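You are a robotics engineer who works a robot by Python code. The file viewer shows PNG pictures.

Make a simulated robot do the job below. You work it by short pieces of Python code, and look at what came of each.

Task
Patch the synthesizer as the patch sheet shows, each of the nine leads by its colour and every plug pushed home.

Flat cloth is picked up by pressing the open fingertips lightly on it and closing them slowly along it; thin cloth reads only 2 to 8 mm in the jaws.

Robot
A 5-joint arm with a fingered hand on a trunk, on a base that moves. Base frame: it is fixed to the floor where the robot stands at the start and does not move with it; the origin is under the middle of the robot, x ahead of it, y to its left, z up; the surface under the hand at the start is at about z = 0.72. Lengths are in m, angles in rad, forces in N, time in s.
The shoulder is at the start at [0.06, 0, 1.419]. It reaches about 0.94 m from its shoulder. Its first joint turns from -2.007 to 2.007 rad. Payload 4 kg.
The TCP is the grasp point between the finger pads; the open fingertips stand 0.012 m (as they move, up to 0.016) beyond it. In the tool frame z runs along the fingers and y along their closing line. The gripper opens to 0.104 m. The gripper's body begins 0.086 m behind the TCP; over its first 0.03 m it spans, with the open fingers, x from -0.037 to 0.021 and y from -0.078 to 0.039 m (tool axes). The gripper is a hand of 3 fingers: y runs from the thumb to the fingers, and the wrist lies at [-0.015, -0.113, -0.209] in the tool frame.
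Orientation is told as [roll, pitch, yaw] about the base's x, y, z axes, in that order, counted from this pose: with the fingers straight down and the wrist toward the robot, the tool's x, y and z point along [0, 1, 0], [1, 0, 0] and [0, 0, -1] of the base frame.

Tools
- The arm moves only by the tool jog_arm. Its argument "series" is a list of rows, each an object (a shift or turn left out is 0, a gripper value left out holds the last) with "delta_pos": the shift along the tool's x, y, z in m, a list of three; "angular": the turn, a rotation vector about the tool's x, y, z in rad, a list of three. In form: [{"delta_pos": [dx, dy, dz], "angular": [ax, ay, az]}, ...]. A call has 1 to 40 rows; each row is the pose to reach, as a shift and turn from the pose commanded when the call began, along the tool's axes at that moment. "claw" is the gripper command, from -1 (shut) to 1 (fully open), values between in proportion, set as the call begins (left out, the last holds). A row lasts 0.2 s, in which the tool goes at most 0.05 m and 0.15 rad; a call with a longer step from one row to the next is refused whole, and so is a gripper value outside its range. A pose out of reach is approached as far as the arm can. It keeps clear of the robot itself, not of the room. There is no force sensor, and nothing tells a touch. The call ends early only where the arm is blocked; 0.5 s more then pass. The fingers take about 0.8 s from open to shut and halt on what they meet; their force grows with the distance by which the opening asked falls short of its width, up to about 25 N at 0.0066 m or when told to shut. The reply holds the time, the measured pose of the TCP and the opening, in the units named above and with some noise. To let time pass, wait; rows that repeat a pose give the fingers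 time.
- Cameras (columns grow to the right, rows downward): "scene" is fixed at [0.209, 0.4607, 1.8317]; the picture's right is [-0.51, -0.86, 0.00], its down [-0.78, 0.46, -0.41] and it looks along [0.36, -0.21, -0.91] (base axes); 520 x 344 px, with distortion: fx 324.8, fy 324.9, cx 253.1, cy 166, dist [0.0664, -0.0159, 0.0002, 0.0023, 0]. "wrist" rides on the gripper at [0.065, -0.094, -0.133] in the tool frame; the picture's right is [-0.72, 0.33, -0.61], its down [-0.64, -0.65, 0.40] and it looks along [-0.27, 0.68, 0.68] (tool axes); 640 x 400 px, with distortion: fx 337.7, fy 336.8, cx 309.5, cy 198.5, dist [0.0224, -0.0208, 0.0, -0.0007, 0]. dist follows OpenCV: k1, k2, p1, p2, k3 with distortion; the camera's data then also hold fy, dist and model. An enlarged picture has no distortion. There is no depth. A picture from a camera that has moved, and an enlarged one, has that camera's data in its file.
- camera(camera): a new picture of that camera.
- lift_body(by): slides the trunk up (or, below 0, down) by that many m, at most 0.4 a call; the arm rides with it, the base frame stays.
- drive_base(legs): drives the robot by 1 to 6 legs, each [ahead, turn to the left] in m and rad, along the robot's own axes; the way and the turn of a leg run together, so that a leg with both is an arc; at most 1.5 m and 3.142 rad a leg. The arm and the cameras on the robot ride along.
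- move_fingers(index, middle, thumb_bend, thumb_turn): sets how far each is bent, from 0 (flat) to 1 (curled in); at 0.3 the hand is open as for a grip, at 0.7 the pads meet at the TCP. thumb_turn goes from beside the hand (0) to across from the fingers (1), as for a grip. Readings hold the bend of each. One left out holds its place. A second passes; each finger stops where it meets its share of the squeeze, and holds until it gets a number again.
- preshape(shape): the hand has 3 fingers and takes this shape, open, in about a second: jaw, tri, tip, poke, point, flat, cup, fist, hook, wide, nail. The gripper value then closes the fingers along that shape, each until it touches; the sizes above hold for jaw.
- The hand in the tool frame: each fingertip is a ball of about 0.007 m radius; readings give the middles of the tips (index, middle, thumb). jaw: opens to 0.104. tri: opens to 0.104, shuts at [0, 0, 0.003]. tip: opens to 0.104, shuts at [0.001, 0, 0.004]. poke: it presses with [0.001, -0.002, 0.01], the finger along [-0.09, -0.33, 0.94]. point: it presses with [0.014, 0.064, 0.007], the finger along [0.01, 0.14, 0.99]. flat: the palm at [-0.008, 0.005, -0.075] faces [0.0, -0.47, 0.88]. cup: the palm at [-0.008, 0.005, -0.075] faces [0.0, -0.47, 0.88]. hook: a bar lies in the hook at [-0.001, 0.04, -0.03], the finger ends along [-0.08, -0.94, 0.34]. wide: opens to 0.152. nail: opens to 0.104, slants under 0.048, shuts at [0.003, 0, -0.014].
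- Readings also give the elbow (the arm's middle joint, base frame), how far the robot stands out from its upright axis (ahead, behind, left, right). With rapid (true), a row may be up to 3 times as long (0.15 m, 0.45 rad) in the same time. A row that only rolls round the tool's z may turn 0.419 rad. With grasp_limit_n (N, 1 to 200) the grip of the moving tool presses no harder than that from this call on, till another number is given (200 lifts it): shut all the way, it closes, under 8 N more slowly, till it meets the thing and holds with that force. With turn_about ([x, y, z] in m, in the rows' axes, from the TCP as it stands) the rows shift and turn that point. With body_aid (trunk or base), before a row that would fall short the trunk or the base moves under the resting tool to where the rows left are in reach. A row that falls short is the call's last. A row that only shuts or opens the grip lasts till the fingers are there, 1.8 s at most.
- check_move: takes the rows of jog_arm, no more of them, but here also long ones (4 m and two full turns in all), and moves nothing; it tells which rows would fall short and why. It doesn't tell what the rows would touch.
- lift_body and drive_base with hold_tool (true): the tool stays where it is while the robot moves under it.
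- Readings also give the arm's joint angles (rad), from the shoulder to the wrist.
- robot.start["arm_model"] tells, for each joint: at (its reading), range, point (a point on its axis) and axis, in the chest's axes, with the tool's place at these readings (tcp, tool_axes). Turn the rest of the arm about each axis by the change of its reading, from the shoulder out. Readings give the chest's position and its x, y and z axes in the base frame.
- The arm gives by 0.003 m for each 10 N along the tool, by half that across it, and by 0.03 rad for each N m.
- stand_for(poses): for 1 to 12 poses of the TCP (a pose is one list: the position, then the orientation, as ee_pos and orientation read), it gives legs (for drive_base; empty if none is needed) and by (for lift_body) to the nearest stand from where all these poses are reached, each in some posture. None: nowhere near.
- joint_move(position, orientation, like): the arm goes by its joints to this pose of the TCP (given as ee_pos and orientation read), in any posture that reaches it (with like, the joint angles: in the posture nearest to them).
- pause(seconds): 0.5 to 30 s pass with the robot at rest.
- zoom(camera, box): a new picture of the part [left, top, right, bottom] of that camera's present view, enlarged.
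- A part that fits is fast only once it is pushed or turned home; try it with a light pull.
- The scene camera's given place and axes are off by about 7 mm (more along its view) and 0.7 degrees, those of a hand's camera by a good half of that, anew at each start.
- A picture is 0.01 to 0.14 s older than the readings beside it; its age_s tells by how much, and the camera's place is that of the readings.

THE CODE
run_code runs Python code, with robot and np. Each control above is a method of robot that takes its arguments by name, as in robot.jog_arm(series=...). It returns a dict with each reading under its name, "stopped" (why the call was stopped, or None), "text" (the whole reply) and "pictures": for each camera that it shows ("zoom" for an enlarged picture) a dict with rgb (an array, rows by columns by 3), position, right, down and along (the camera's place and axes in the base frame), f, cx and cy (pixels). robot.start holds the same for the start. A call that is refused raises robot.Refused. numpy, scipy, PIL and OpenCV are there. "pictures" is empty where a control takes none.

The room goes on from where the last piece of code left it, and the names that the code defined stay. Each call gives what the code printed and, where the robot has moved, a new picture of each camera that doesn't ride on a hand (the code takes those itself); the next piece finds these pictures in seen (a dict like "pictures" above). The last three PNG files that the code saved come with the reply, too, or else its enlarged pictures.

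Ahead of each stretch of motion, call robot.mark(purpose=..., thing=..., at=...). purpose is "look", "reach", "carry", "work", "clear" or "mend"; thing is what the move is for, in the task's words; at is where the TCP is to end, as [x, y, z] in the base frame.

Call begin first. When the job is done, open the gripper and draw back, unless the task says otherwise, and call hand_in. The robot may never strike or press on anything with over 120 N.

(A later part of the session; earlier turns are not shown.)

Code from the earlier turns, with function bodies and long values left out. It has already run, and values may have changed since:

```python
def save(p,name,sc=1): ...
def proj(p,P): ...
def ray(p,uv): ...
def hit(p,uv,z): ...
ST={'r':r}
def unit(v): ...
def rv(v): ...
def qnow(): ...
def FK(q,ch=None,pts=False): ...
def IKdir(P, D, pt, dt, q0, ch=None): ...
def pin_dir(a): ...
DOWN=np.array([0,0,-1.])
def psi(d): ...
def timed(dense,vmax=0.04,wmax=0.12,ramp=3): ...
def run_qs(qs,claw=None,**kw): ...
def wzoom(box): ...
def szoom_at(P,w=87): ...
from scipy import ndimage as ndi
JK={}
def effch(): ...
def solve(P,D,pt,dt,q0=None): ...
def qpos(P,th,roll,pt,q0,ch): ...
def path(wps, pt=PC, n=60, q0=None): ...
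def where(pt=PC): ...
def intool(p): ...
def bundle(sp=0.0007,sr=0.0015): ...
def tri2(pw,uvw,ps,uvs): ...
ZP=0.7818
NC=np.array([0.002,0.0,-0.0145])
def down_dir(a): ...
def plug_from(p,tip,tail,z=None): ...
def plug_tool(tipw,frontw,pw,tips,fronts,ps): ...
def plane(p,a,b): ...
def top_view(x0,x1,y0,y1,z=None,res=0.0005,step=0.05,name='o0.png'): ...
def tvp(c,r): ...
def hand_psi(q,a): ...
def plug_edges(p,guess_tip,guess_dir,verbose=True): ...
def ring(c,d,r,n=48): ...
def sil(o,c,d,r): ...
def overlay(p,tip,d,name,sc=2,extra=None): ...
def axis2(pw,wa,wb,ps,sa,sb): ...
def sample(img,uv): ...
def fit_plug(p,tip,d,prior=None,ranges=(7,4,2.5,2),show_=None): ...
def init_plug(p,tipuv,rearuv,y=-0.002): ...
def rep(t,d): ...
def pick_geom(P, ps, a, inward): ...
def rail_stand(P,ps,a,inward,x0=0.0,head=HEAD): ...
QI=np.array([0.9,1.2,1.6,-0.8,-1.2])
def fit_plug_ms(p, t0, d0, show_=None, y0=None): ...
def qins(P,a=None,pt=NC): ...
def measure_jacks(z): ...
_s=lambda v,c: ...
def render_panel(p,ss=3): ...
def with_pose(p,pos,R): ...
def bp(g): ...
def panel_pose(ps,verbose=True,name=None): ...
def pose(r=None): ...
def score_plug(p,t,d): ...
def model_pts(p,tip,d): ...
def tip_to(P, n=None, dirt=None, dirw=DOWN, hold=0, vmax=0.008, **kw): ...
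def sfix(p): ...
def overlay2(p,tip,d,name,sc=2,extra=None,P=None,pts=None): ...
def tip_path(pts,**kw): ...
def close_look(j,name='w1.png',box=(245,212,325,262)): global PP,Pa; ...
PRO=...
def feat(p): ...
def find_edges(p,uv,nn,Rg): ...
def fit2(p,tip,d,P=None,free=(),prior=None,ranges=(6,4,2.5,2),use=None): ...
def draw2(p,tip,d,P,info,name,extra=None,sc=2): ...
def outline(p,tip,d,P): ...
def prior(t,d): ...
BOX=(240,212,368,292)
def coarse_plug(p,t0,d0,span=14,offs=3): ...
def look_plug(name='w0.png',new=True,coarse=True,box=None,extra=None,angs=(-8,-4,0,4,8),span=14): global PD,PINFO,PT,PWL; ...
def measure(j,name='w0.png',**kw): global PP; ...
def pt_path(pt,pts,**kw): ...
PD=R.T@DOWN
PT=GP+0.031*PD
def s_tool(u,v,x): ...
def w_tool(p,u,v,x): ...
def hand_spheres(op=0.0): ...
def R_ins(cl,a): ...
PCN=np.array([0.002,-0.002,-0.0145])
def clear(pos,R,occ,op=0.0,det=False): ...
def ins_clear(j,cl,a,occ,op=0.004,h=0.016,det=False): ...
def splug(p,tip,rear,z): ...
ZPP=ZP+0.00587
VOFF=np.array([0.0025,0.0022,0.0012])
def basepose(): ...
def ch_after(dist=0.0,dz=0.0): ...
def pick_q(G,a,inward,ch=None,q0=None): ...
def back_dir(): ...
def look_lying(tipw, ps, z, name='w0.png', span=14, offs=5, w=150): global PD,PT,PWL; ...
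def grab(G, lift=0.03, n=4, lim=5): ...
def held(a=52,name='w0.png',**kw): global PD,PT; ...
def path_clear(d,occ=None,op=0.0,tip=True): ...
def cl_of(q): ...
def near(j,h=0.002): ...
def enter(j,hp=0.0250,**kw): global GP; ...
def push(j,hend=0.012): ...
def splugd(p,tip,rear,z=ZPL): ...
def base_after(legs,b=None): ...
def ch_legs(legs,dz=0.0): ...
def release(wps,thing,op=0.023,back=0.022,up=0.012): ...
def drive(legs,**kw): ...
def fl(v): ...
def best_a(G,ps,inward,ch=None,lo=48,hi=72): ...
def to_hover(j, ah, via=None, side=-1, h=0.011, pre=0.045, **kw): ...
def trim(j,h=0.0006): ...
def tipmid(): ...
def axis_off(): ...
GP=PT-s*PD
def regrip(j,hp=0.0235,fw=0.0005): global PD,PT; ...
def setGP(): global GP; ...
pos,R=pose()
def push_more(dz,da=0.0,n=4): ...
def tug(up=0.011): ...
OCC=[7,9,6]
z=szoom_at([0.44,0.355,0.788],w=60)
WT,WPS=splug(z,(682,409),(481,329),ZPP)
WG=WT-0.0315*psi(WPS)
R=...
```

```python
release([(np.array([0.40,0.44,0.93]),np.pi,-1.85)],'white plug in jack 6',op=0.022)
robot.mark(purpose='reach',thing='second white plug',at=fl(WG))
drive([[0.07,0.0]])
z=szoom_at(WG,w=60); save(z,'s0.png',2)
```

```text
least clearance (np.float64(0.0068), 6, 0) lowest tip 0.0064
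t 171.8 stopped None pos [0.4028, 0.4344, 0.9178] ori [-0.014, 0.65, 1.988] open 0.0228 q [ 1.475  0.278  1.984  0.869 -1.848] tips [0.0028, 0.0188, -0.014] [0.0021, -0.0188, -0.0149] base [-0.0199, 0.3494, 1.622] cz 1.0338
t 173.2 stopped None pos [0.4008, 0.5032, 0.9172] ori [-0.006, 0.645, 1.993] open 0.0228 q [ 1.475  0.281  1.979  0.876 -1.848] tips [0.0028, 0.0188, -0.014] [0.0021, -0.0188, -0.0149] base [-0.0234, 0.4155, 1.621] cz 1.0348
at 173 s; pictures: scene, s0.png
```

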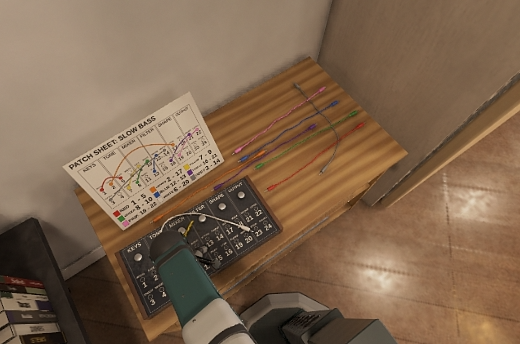

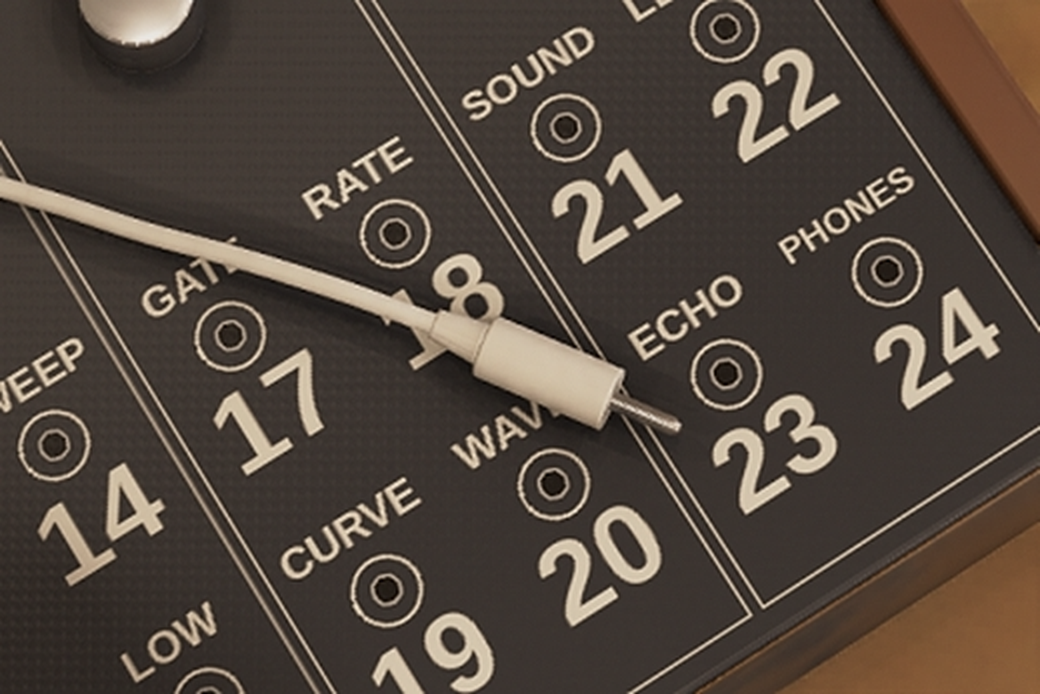

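```python
def hover_pick(G,ps,a,inward,via=None,back=0.014,h=0.024,voff=(0,0,0)):
    q,e,p_=pick_q(np.array(G)-voff-back*psi(ps)+[0,0,h],a,inward); assert e<2e-3,(e,q)
    th,ro=q[1:4].sum(),q[4]; sg=-1 if inward else 1
    d=path((via or [])+[(np.array(G)-(back+0.008)*psi(ps)+[0,0,h+0.04],th+0.1*sg,ro-0.03*sg),q],pt=NC); path_clear(d,op=0.006); print('hand psi %.1f'%p_)
    return run_qs(timed(d))
hover_pick(WG,WPS,52,True)
PP=[wzoom([120,230,390,399]),wzoom([330,240,586,400])]; pos,R=panel_pose(PP)
T2,P2,c,dd=look_lying(WT,WPS,ZPP); print(WT,T2)
```

```text
least clearance (np.float64(0.0223), 'panel', 59) lowest tip 0.0360
hand psi -139.2
t 175.7 stopped None pos [0.4475, 0.3581, 0.8009] ori [0.662, 0.002, 2.283] open 0.0228 q [ 1.796  1.272  0.817  1.943 -2.225] tips [0.0028, 0.0188, -0.014] [0.0021, -0.0188, -0.0149] base [-0.0234, 0.4154, 1.621] cz 1.0348
panel: n 312 in 308 med 0.27 dx [-0.6  2.2 -0.4 -0.2 -4.3  1.4] sd [0.02 0.02 0.05 0.54 0.7  0.25]
tip [0.0225 0.0015 0.0311] a 48.5 yaw 7.0 tau -23.9 rb 5.91 [38, 19, 13, 0, 0, 5, 0, 2] alts [(56, -21.7, -0.1), (56, -23.9, -0.0), (56, -23.9, -0.0), (56, -23.9, -0.0), (53, -26.7, -0.1)]
free fit: centre [0.44   0.3508 0.7906] psi -146.3 pitch -3.6 | on plane [0.4383 0.3516 0.7877] psi -144.3
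[0.41679276 0.33536833 0.78767   ] [0.41643174 0.33580716 0.78767   ]
at 176 s; pictures: scene, w0.png
```

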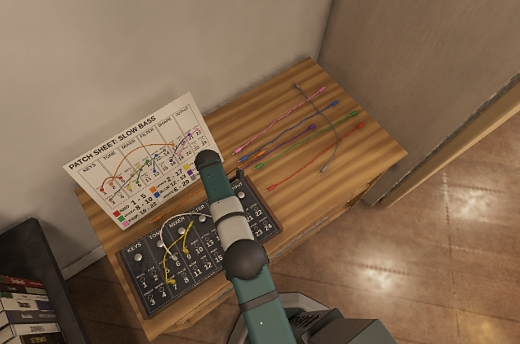

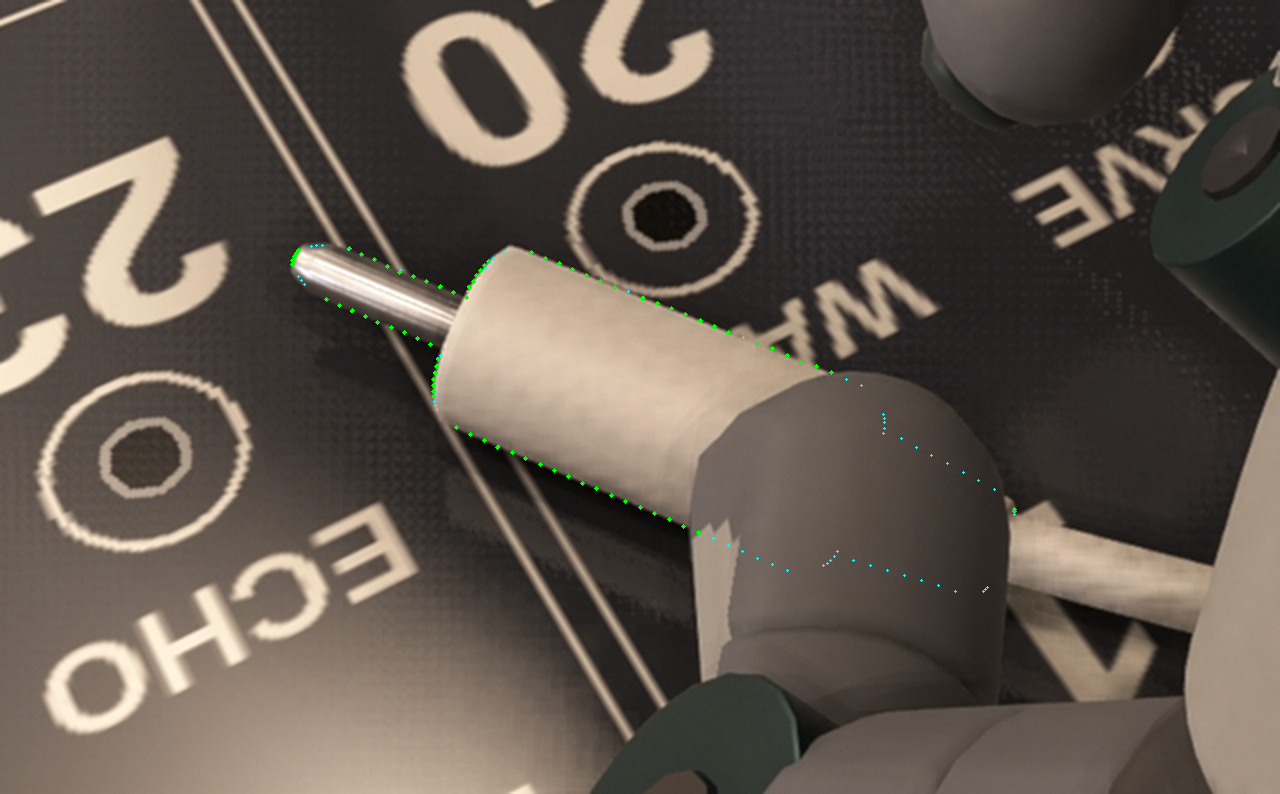

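```python
grab(WG+[0,0,0.0002],lift=0.028)
held(a=54); print(axis_off())
```

```text
t 176.7 stopped None pos [0.4384, 0.3479, 0.7759] ori [0.665, -0.001, 2.261] open 0.0228 q [ 1.819  1.293  0.848  1.892 -2.227] tips [0.0028, 0.0188, -0.014] [0.0021, -0.0188, -0.0149] base [-0.0234, 0.4154, 1.621] cz 1.0348
down at [0.4441 0.3526 0.7885]
t 178.4 stopped None pos [0.4384, 0.3479, 0.776] ori [0.663, -0.001, 2.26] open 0.0076 q [ 1.819  1.293  0.848  1.89  -2.227] tips [0.0027, 0.0101, -0.0135] [0.0013, -0.0125, -0.0158] base [-0.0234, 0.4154, 1.621] cz 1.0348
t 179.6 stopped None pos [0.4372, 0.3483, 0.8041] ori [0.663, -0.001, 2.26] open 0.0068 q [ 1.819  1.23   0.885  1.915 -2.227] tips [0.004, 0.0094, -0.014] [0.0024, -0.0134, -0.0158] base [-0.0234, 0.4154, 1.621] cz 1.0348
tip [ 0.0281 -0.0027  0.0031] a 54.9 yaw 0.3 tau -11.5 rb 5.89 [26, 18, 17, 0, 8, 3, 14, 3] alts [(59, -11.8, 0.0), (59, -11.8, 0.1), (59, -11.8, 0.0), (50, -16.9, 3.6), (50, -16.9, 3.6)]
pinch to tip 31.5 mm, axis off the pinch [ 0.4 -0.8 -0.5]
(np.float64(0.030738730882892557), array([-0.00021557, -0.00080553,  0.00031335]))
at 180 s; pictures: scene, w0.png
```

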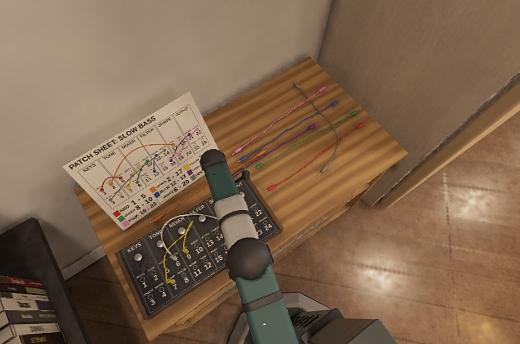

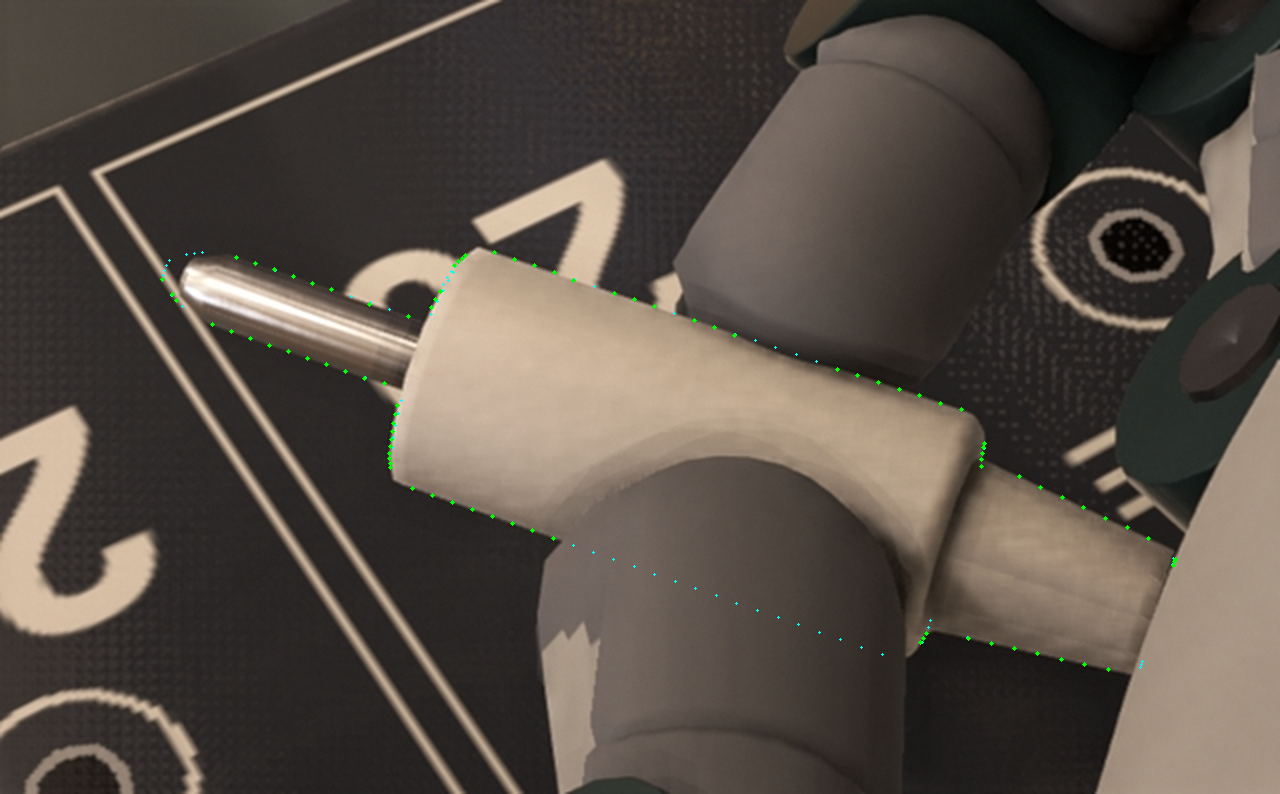

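```python
robot.mark(purpose='carry',thing='second white plug to jack 20',at=fl(JK[20]+[0.008,-0.01,0.035]))
p0=where(NC); q0=qnow()
e=to_hover(20,56,via=[(p0+[-0.005,-0.005,0.04],q0[1:4].sum()-0.45,q0[4]+0.22)],pre=0.035,grasp_limit_n=12); print(axis_off())
```

```text
least clearance (np.float64(0.0274), 'panel', 0) lowest tip 0.0110
cl 34.8
t 185.1 stopped None pos [0.4308, 0.3479, 0.8177] ori [-0.974, 0.0, 0.61] open 0.0043 q [ 1.845  0.574  2.508 -1.047 -1.185] tips [0.0041, 0.0086, -0.0136] [0.003, -0.0135, -0.0145] base [-0.0234, 0.4154, 1.621] cz 1.0348
panel: n 280 in 279 med 0.08 dx [ 1.9 -0.2  0.7 -1.5  2.6 -2.4] sd [0.04 0.01 0.01 0.18 0.25 0.33]
tip [ 0.0278 -0.002   0.0051] a 52.3 yaw 3.5 tau -16.2 rb 5.86 [28, 20, 9, 0, 5, 7, 14, 6] alts [(56, -15.8, 0.1), (54, -18.2, 0.1), (54, -16.0, 0.0), (52, -9.4, -3.3), (48, -8.0, -4.5)]
tip - jack [ 2.58 -5.27 11.01] axis [ 0.086 -0.017 -0.996] tilt 5.0
(np.float64(0.030839669101454806), array([-0.00012906, -0.00143159,  0.00031187]))
at 185 s; pictures: scene, w0.png
```

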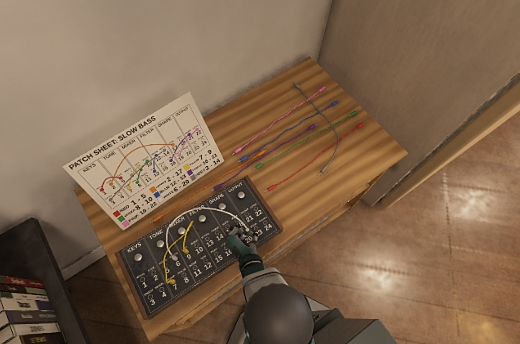

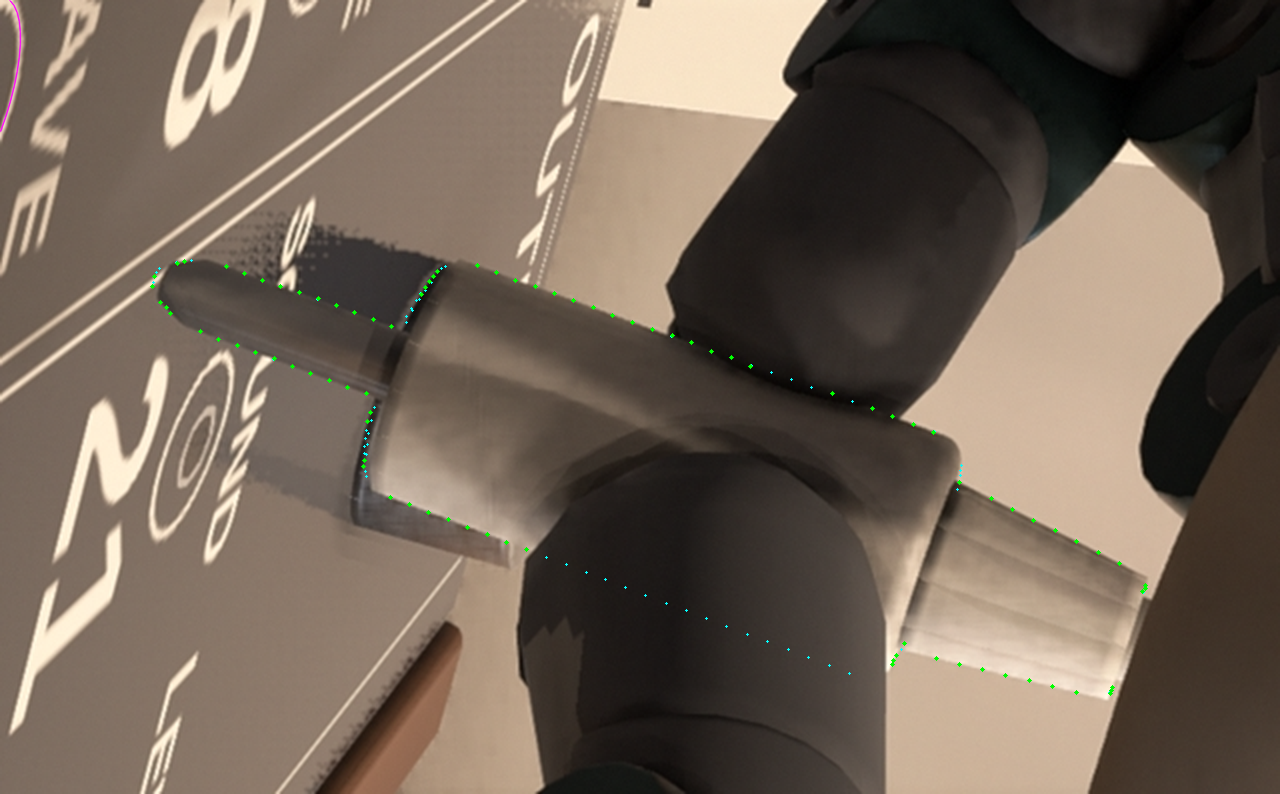

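```python
def near(j,h=0.002):
    p0=where(PT); P=JK[j]+[0,0,h]
    tip_path([p0+(P-p0)*np.array([min(1,s*1.25),min(1,s*1.25),s]) for s in (0.5,0.85,1.0)])
    e=measure(j,angs=(-8,-4,0,4,8),span=5); print(axis_off()); return e
e=near(20,0.0025)
```

```text
t 186.5 stopped None pos [0.4288, 0.3533, 0.808] ori [-0.976, 0.0, 0.617] open 0.0044 q [ 1.838  0.606  2.512 -1.08  -1.185] tips [0.0041, 0.0086, -0.0136] [0.003, -0.0135, -0.0145] base [-0.0234, 0.4154, 1.621] cz 1.0348
panel: n 212 in 212 med 0.08 dx [ 2.7 -0.3  1.5 -3.   2.6 -3.9] sd [0.05 0.02 0.02 0.22 0.32 0.48]
tip [ 0.0286 -0.0035  0.0031] a 56.3 yaw 0.4 tau -10.7 rb 5.83 [24, 19, 12, 0, 1, 6, 14, 3] alts [(52, -10.7, 0.0), (51, -10.7, 0.0), (50, -9.3, -0.9), (49, -16.9, 3.2), (47, -16.1, 3.4)]
tip - jack [-2.91 -0.37  2.83] axis [ 0.     0.008 -1.   ] tilt 0.5
(np.float64(0.030289789133174847), array([-0.00020039, -0.00126583,  0.0003147 ]))
at 187 s; pictures: scene, w0.png
```

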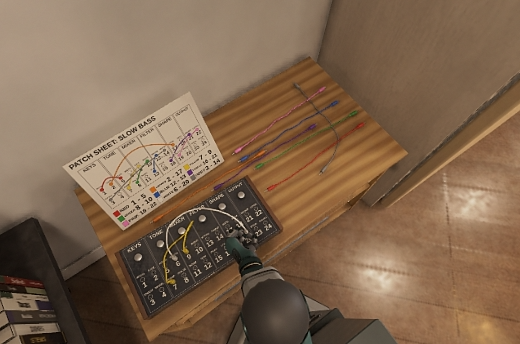

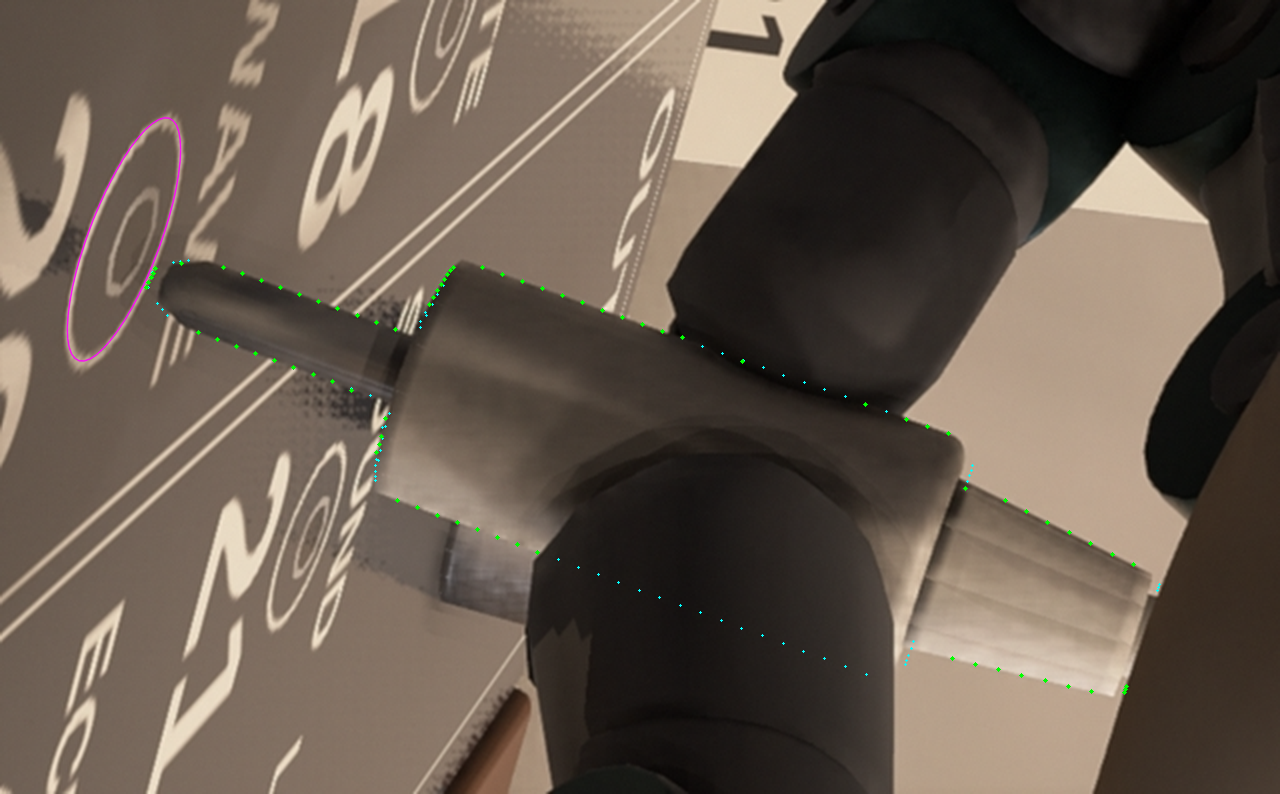

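```python
pos,R=pose()
zs=szoom_at(where(NC),w=40); c=sfix(zs)
hyp=[(PT,PD,(0,255,255)),(np.array([0.0278,-0.002,0.0051]),unit([np.sin(np.radians(52.3)),0.061,np.cos(np.radians(52.3))]),(255,0,255))]
ex=[]
for t,d_,col in hyp:
    tw,dw=pos+R@t,R@d_
    ex+=[(ring(tw-0.040*dw,dw,0.00587),col),(ring(tw-0.050*dw,dw,0.003),col)]
ex+=[(ring(JK[j],np.array([0,0,1.]),0.0063),(255,255,0)) for j in (19,20,23,18)]
draw2(c,None,None,PRO,None,'s0.png',ex)
im=PWL['rgb'].astype(float); im=np.clip((im/255)**0.7*1.5-0.2,0,1)*255; save(im.astype(np.uint8),'w0.png',2)
```

```text
at 187 s; pictures: s0.png, w0.png
```

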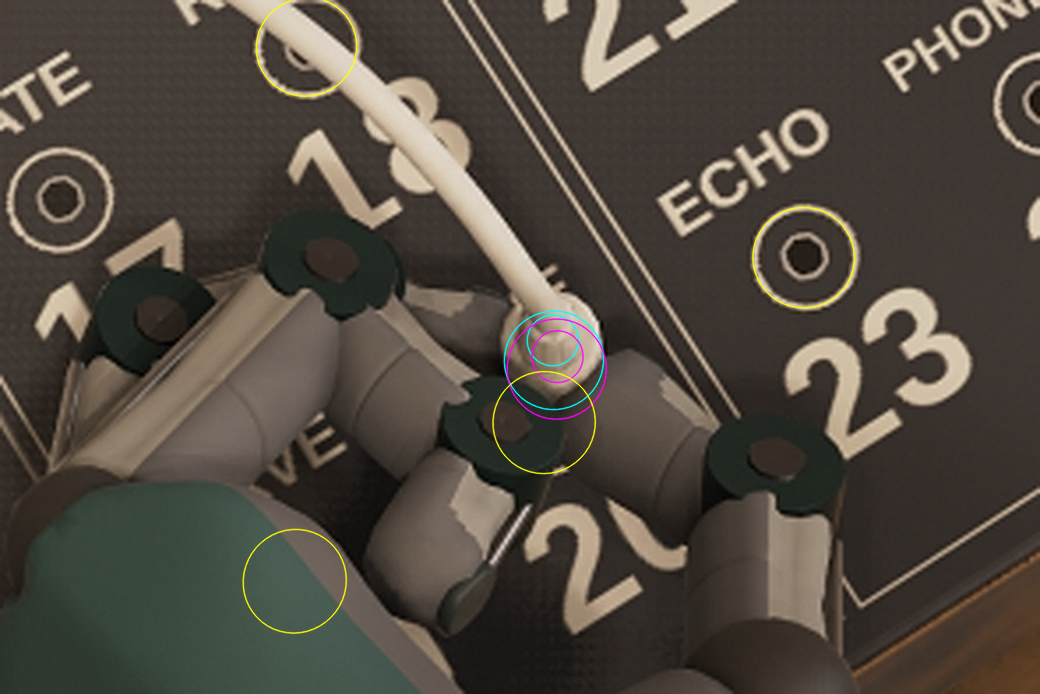

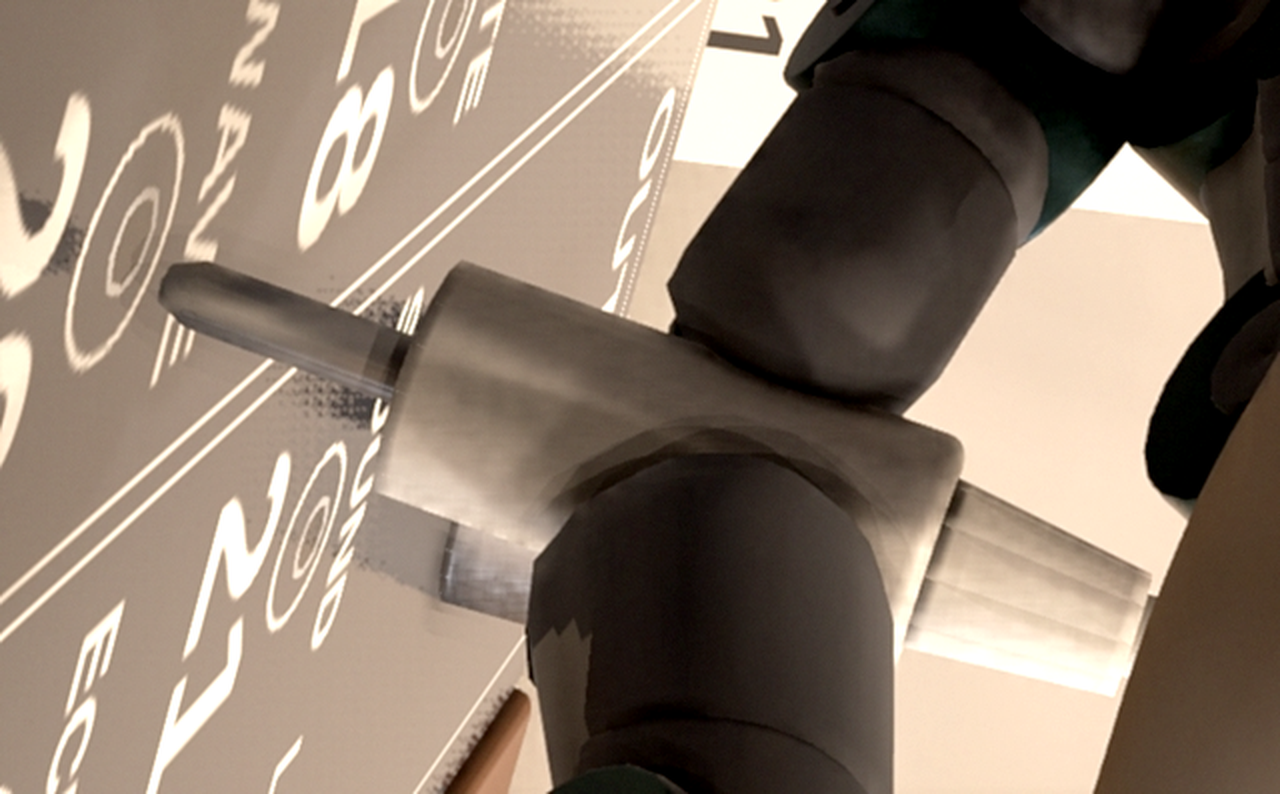

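```python
def top_ray(name=None,guess=None):
    # ray of the scene camera through the middle of the barrel's rear face, in the tool frame
    pos,R=pose(); tw,dw=pos+R@PT,R@PD; c0=tw-0.0395*dw
    c=sfix(szoom_at(c0,w=40)); X=ring(c0,dw,0.0058); uv=proj(c,X); m=proj(c,c0)[0]; nn=uv-m; nn/=np.linalg.norm(nn,axis=1,keepdims=True)
    F=ndi.gaussian_filter(feat(c),(0.8,0.8,0)); tipd=proj(c,tw)[0]-m; tipd/=np.linalg.norm(tipd); wgt=np.clip(0.7-0.5*nn@tipd,0.2,1)
    g=np.arange(-16,16.1,0.5); S=np.stack(np.meshgrid(g,g),-1).reshape(-1,2)
    if guess is not None: S=S*0.25+((np.array(guess)+.5)/2-.5-m)
    P=uv[None]+S[:,None]; sc=(np.minimum(np.linalg.norm(sample(F,P+nn*1.5)-sample(F,P-nn*1.5),axis=-1),0.25)*wgt).sum(1)
    s=S[sc.argmax()]; d=ray(c,[m+s])[0]
    if name:
        c1=hit(c,[m+s],c0[2])[0]; draw2(c,None,None,PRO,None,name,[(ring(c1,dw,0.0058),(0,255,255))],sc=1)
    print('top shift mm',np.round((hit(c,[m+s],c0[2])[0]-c0)[:2]*1e3,2),'score %.1f'%sc.max())
    return R.T@(c['position']-pos),R.T@d
def refit(j,guess=None,name='w0.png'):
    global PT,PD,PINFO
    o,dr=top_ray('s0.png',guess); p=intool(PWL); pos,R=pose()
    view=unit(PT-0.0395*PD-p['position']); nrm=unit(view-dr*(view@dr))
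    pri=lambda t,d: [((t-0.0395*d-o)@nrm)/0.00007]
    c=PT-0.0395*PD; k=1+((o-c)@nrm)/((c-p['position'])@nrm); out=[]
    c=p['position']+(c-p['position'])*k; side=unit(np.cross(view,PD))
    for ang in np.radians((-8,-4,0,4,8)):
        d1=rv(side*ang)@PD; out.append(fit2(p,c+0.0395*d1,d1,free=('rb',),prior=pri,ranges=(6,4,3)))
    out.sort(key=lambda o:-o[3]['score'])
    PT,PD,P_,PINFO=fit2(p,out[0][0],out[0][1],P=out[0][2],free=('rb','rp','r1','r2'),prior=pri,ranges=(2.5,2))
    print(rep(PT,PD),'tau %.1f rb %.2f'%(PINFO['tau'],P_['rb']*1e3),PINFO['n'],[(round(o[3]['score']),round(float(o[3]['tau']),1)) for o in out])
    draw2(p,PT,PD,P_,PINFO,name,[(ring(R.T@(JK[j]-pos),R.T@np.array([0,0,1.]),0.0063),(255,0,255))])
    e=where(PT)-JK[j]; print('tip - jack',np.round(e*1e3,2),'tilt %.1f'%np.degrees(np.arccos(-(R@PD)[2])),axis_off()); return e
e=refit(20)
```

```text
top shift mm [ 2.38 -1.13] score 6.4
tip [ 0.0277 -0.0026  0.0041] a 57.5 yaw -0.5 tau -9.0 rb 5.90 [25, 18, 16, 0, 2, 5, 14, 4] [(56, -9.1), (55, -9.1), (55, -9.4), (54, -9.5), (44, -4.5)]
tip - jack [-1.43 -0.93  2.94] tilt 1.7 (np.float64(0.030129875843045474), array([-1.24015178e-03,  5.16569222e-05,  1.94778206e-03]))
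at 187 s; pictures: s0.png, w0.png
```

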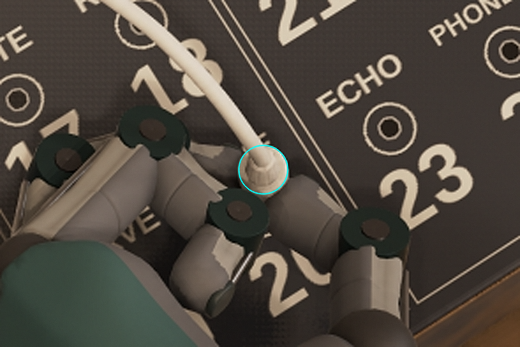

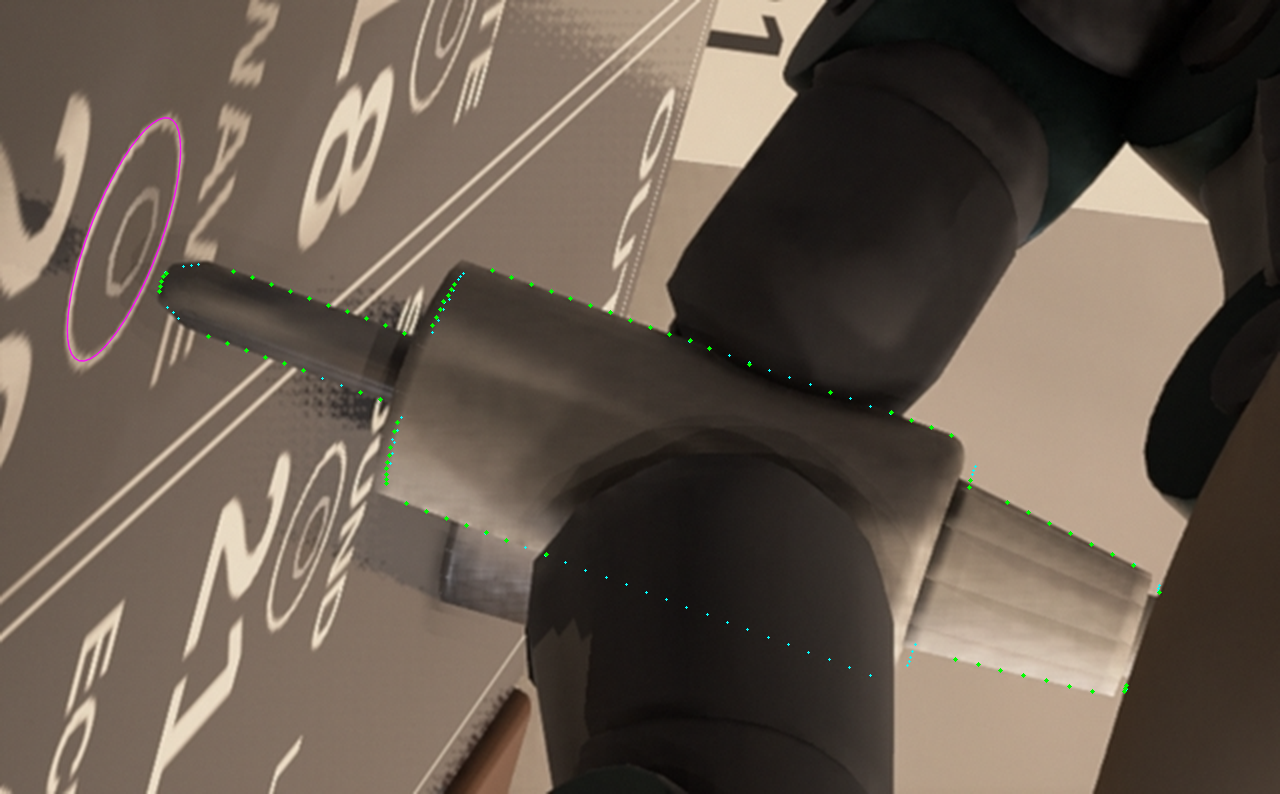

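```python
p=intool(PWL); c=PT-0.0395*PD; view=unit(c-p['position']); PD=unit(PD+view*0.022); PT=c+0.0398*PD
print(np.round((where(PT)-JK[20])*1e3,2))
def enter(j,depth=0.007,**kw):
    s=setGP(); p0=where(PT); g0=where(GP); off=g0-p0
    pts=[JK[j]+[0,0,0.0002]+off,JK[j]+[0,0,-0.0028]+off]
    end=JK[j]+[0,0,s-depth]; n=max(1,int(np.ceil(np.linalg.norm(end-pts[-1])/0.003)))
    pts+=[pts[-1]+(end-pts[-1])*(i+1)/n for i in range(n)]
    pt_path(GP,pts,**kw)
    e=measure(j,angs=(-8,-4,0,4,8),span=16); print('pinch-jack',np.round((where(GP)-JK[j])*1e3,1),axis_off()); return e
robot.mark(purpose='work',thing='second white plug into jack 20',at=fl(pose()[0]-[0,0,0.017]))
e=enter(20,depth=0.006)
```

```text
[-0.62 -1.23  2.63]
t 187.8 stopped None pos [0.4256, 0.3535, 0.8004] ori [-0.975, -0.003, 0.619] open 0.0049 q [ 1.834  0.637  2.505 -1.108 -1.183] tips [0.0045, 0.0082, -0.0127] [0.0027, -0.0115, -0.0142] base [-0.0234, 0.4154, 1.621] cz 1.0348
panel: n 139 in 138 med 0.07 dx [ 2.  -0.6  2.2 -1.6  1.8 -0.6] sd [0.07 0.02 0.02 0.3  0.42 0.77]
tip [ 0.028  -0.0029  0.0039] a 56.8 yaw -1.3 tau -9.2 rb 5.86 [24, 19, 16, 0, 6, 0, 14, 4] alts [(50, -9.9, 0.0), (50, -9.2, -0.1), (50, -9.2, -0.1), (49, -9.2, -0.1), (42, -4.1, -3.6)]
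tip - jack [-2.15  0.76 -5.45] axis [-0.025 -0.    -1.   ] tilt 1.5
pinch-jack [-0.9  0.  24.8] (np.float64(0.02992510914828327), array([-0.00063639, -0.00059724,  0.00094703]))
at 188 s; pictures: scene, w0.png
```

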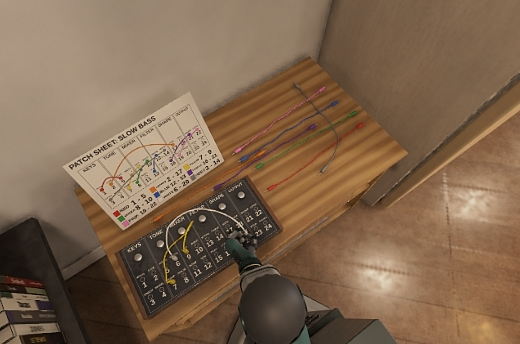

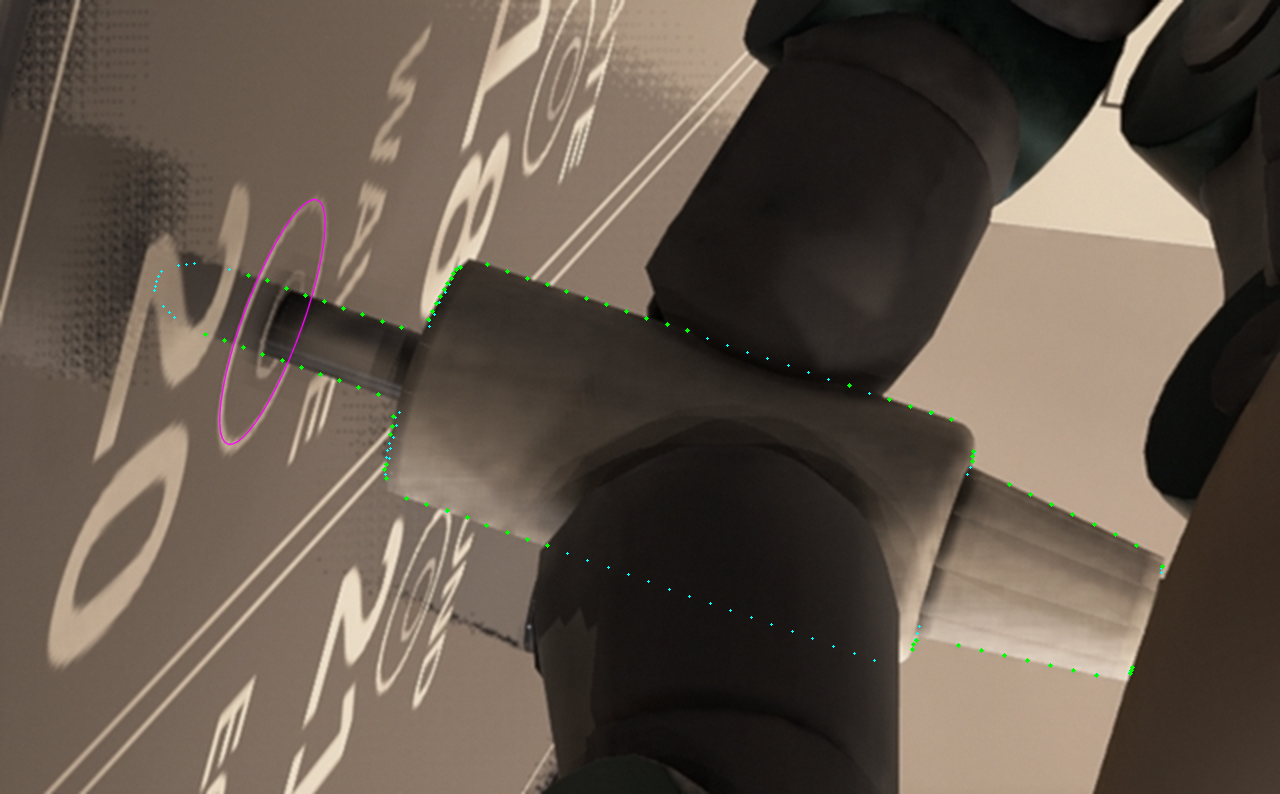

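```python
def in_hole(j):
    # the pin goes through the hole: take the fit's depth error out
    global PT
    pos,R=pose(); tw,dw=pos+R@PT,R@PD; x=tw+dw*(JK[j][2]-0.002-tw[2])/dw[2]; dlt=JK[j]-x; dlt[2]=0; PT=PT+R.T@dlt
    print('fit off by',np.round(-dlt[:2]*1e3,1),axis_off())
def push(j,over=0.008):
    in_hole(j); s=setGP(); g0=where(GP); end=JK[j]+[0,0,s-0.014-over]; z0=where(GP)[2]-pose(ST['r'])[0][2]
    pts=[g0]+[g0+(end-g0)*np.array([min(1,2*t),min(1,2*t),t]) for t in (0.18,0.38,0.58,0.76,0.9,1.0)]
    pt_path(GP,pts,grasp_limit_n=25)
    z=wzoom(BOX); save(z,'w0.png',2); h=pose()[0][2]+z0-ZP; ST['give']=h-(end[2]-ZP); print('pinch height %.1f give %.1f'%(h*1e3,ST['give']*1e3))
push(20)
```

```text
fit off by [-2.1  0.8] (np.float64(0.029872712867022956), array([-0.0016086 ,  0.00064181,  0.00248014]))
t 189.6 stopped None pos [0.4275, 0.3525, 0.7887] ori [-0.981, -0.006, 0.62] open 0.0044 q [ 1.834  0.682  2.489 -1.143 -1.182] tips [0.0028, 0.0086, -0.0133] [0.001, -0.0131, -0.015] base [-0.0234, 0.4154, 1.621] cz 1.0337
pinch height 12.7 give 4.8
at 190 s; pictures: scene, w0.png
```

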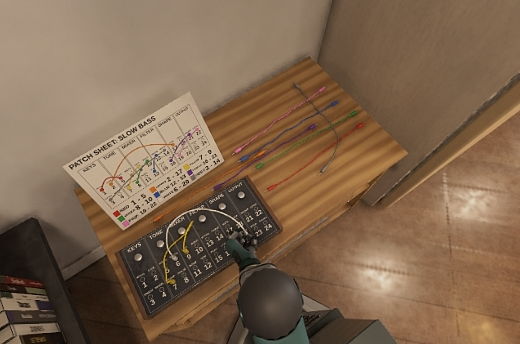

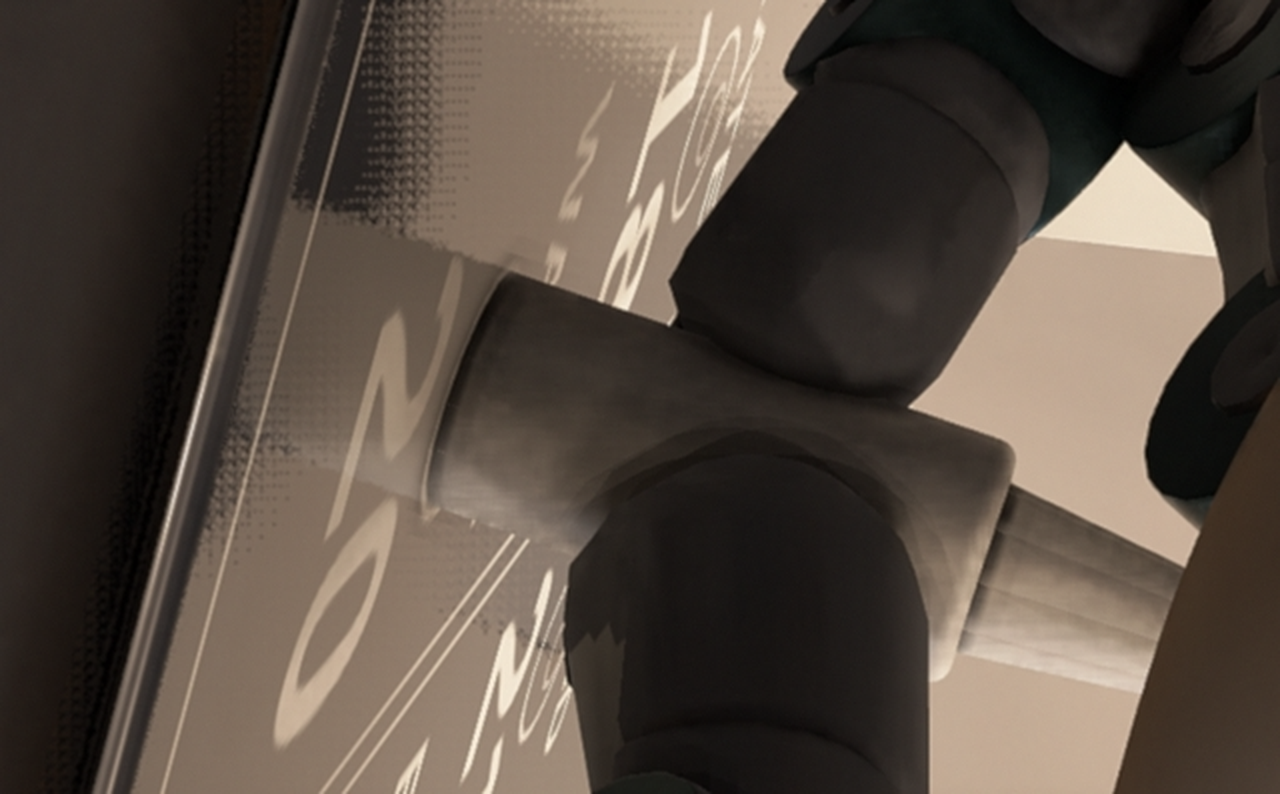

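```python
tug(0.010); OCC=[7,9,6,20]
z=szoom_at([0.533,0.19,0.727],w=50); save(z,'s0.png',2)
```

```text
t 190.9 stopped None pos [0.4257, 0.3529, 0.7932] ori [-0.976, 0.003, 0.618] open 0.0044 q [ 1.836  0.665  2.498 -1.126 -1.183] tips [0.004, 0.0091, -0.0121] [0.0026, -0.0127, -0.0145] base [-0.0234, 0.4154, 1.621] cz 1.0342
rose 4.6 mm
at 191 s; pictures: scene, w0.png, s0.png
```

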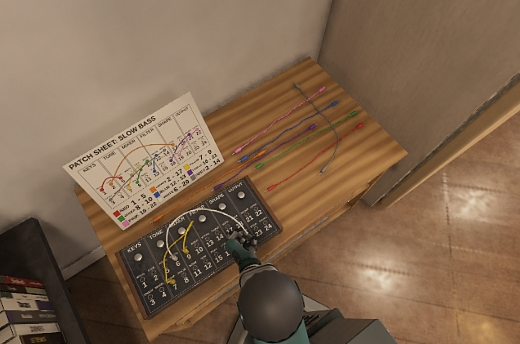

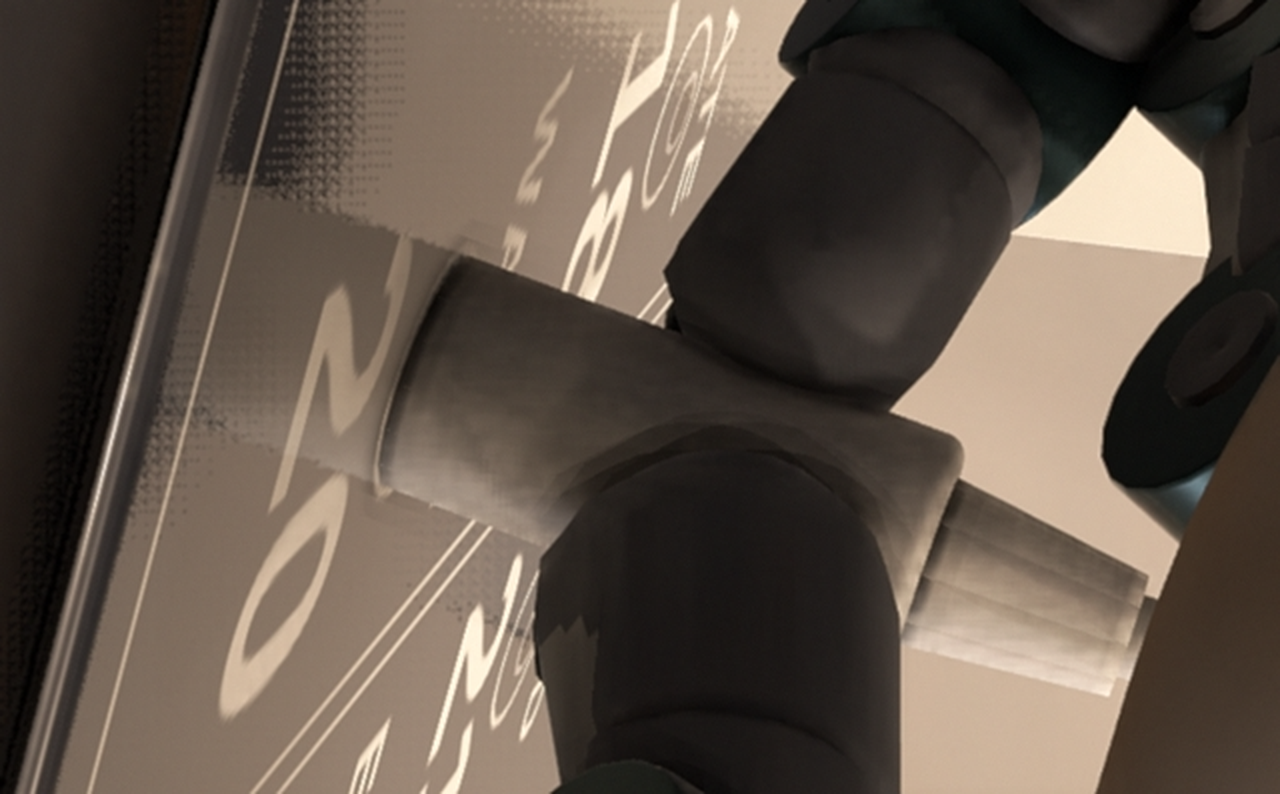

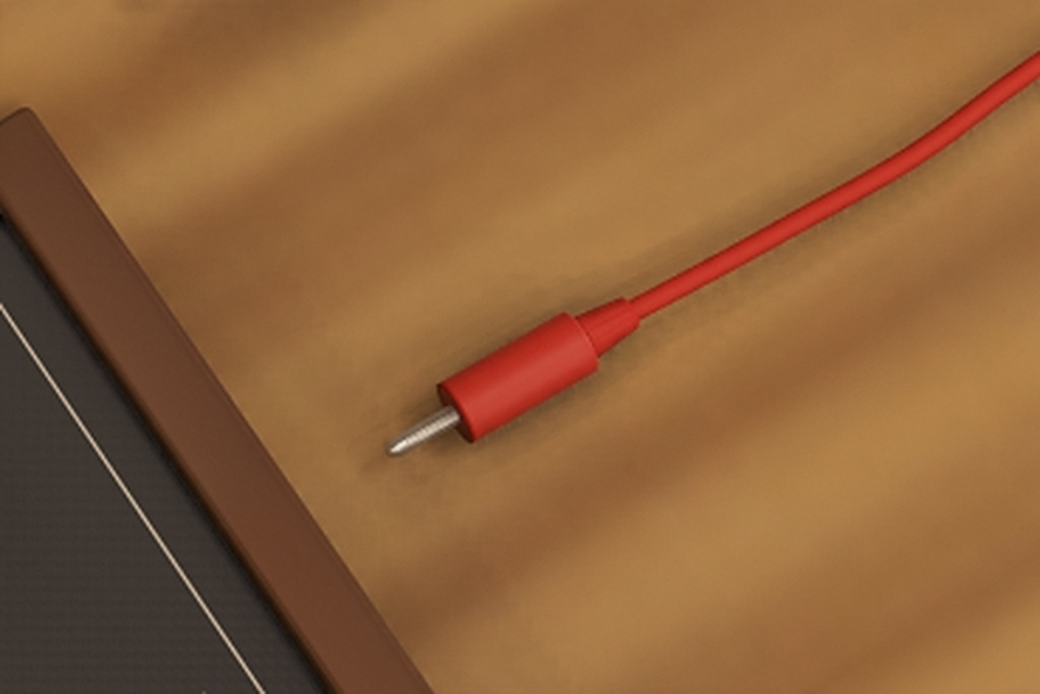

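```python
RT,RPS=splugd(z,(388,452),(584,341)); RG=RT-0.031*psi(RPS)
for dist in (-0.66,-0.69,-0.71):
    ch=ch_legs([[dist,0]]); print(np.round(base_after([[dist,0]]),3))
    for a in (51,54,57):
        q,e,ps=pick_q(RG,a,False,ch); print('  ',a,np.round(q,2),'%.4f psi %.1f'%(e,ps))
```

```text
tip [0.5312 0.2191 0.727 ] psi 89.8 len 0.0398
[ 0.01  -0.244  1.621]
   51 [ 1.06  1.    1.79 -0.55  0.93] 0.0000 psi 82.4
   54 [ 1.06  0.99  1.77 -0.49  0.88] 0.0000 psi 84.4
   57 [ 1.06  0.98  1.76 -0.43  0.83] 0.0000 psi 86.5
[ 0.011 -0.274  1.621]
   51 [ 1.02  1.02  1.72 -0.5   0.93] 0.0000 psi 84.7
   54 [ 1.02  1.01  1.71 -0.45  0.88] 0.0000 psi 86.6
   57 [ 1.02  1.    1.69 -0.39  0.83] 0.0000 psi 88.8
[ 0.012 -0.294  1.621]
   51 [ 0.99  1.04  1.68 -0.47  0.93] 0.0000 psi 86.2
   54 [ 0.99  1.03  1.66 -0.42  0.88] 0.0000 psi 88.1
   57 [ 0.99  1.02  1.65 -0.36  0.83] 0.0000 psi 90.2
at 191 s; pictures: none, as the robot has not moved
```

```python
release([(np.array([0.43,0.365,0.95]),np.pi,-0.45)],'white plug in jack 20',op=0.023)
robot.mark(purpose='reach',thing='red lead, left plug',at=fl(RG))
drive([[-0.22,0.0]])
drive([[-0.45,0.0]],hold_tool=True)
print(pick_q(RG,52,False))
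```

```text
Traceback (most recent call last):
  File "code116", line 2, in <module>
    release([(np.array([0.43,0.365,0.95]),np.pi,-0.45)],'white plug in jack 20',op=0.023)
    ~~~~~~~^^^^^^^^^^^^^^^^^^^^^^^^^^^^^^^^^^^^^^^^^^^^^^^^^^^^^^^^^^^^^^^^^^^^^^^^^^^^^^
  File "code86", line 4, in release
    d=path([(p0+b*back+[0,0,up],th0,ro0),(p0+b*0.05+[0,0,0.06],th0+0.2,ro0-0.03)]+wps,pt=NC); path_clear(d[2:],op=0.005)
  File "code17", line 48, in path
    if e>1e-3 or (q<LO).any() or (q>HI).any(): raise RuntimeError('path %.4f %s %s'%(e,np.round(x,3),np.round(q,3)))
                                               ^^^^^^^^^^^^^^^^^^^^^^^^^^^^^^^^^^^^^^^^^^^^^^^^^^^^^^^^^^^^^^^^^^^^^
RuntimeError: path 0.0012 [ 0.404  0.384  0.815  2.039 -1.183] [ 1.798  0.6    2.566 -1.127 -1.183]
at 191 s; pictures: none, as the robot has not moved
```

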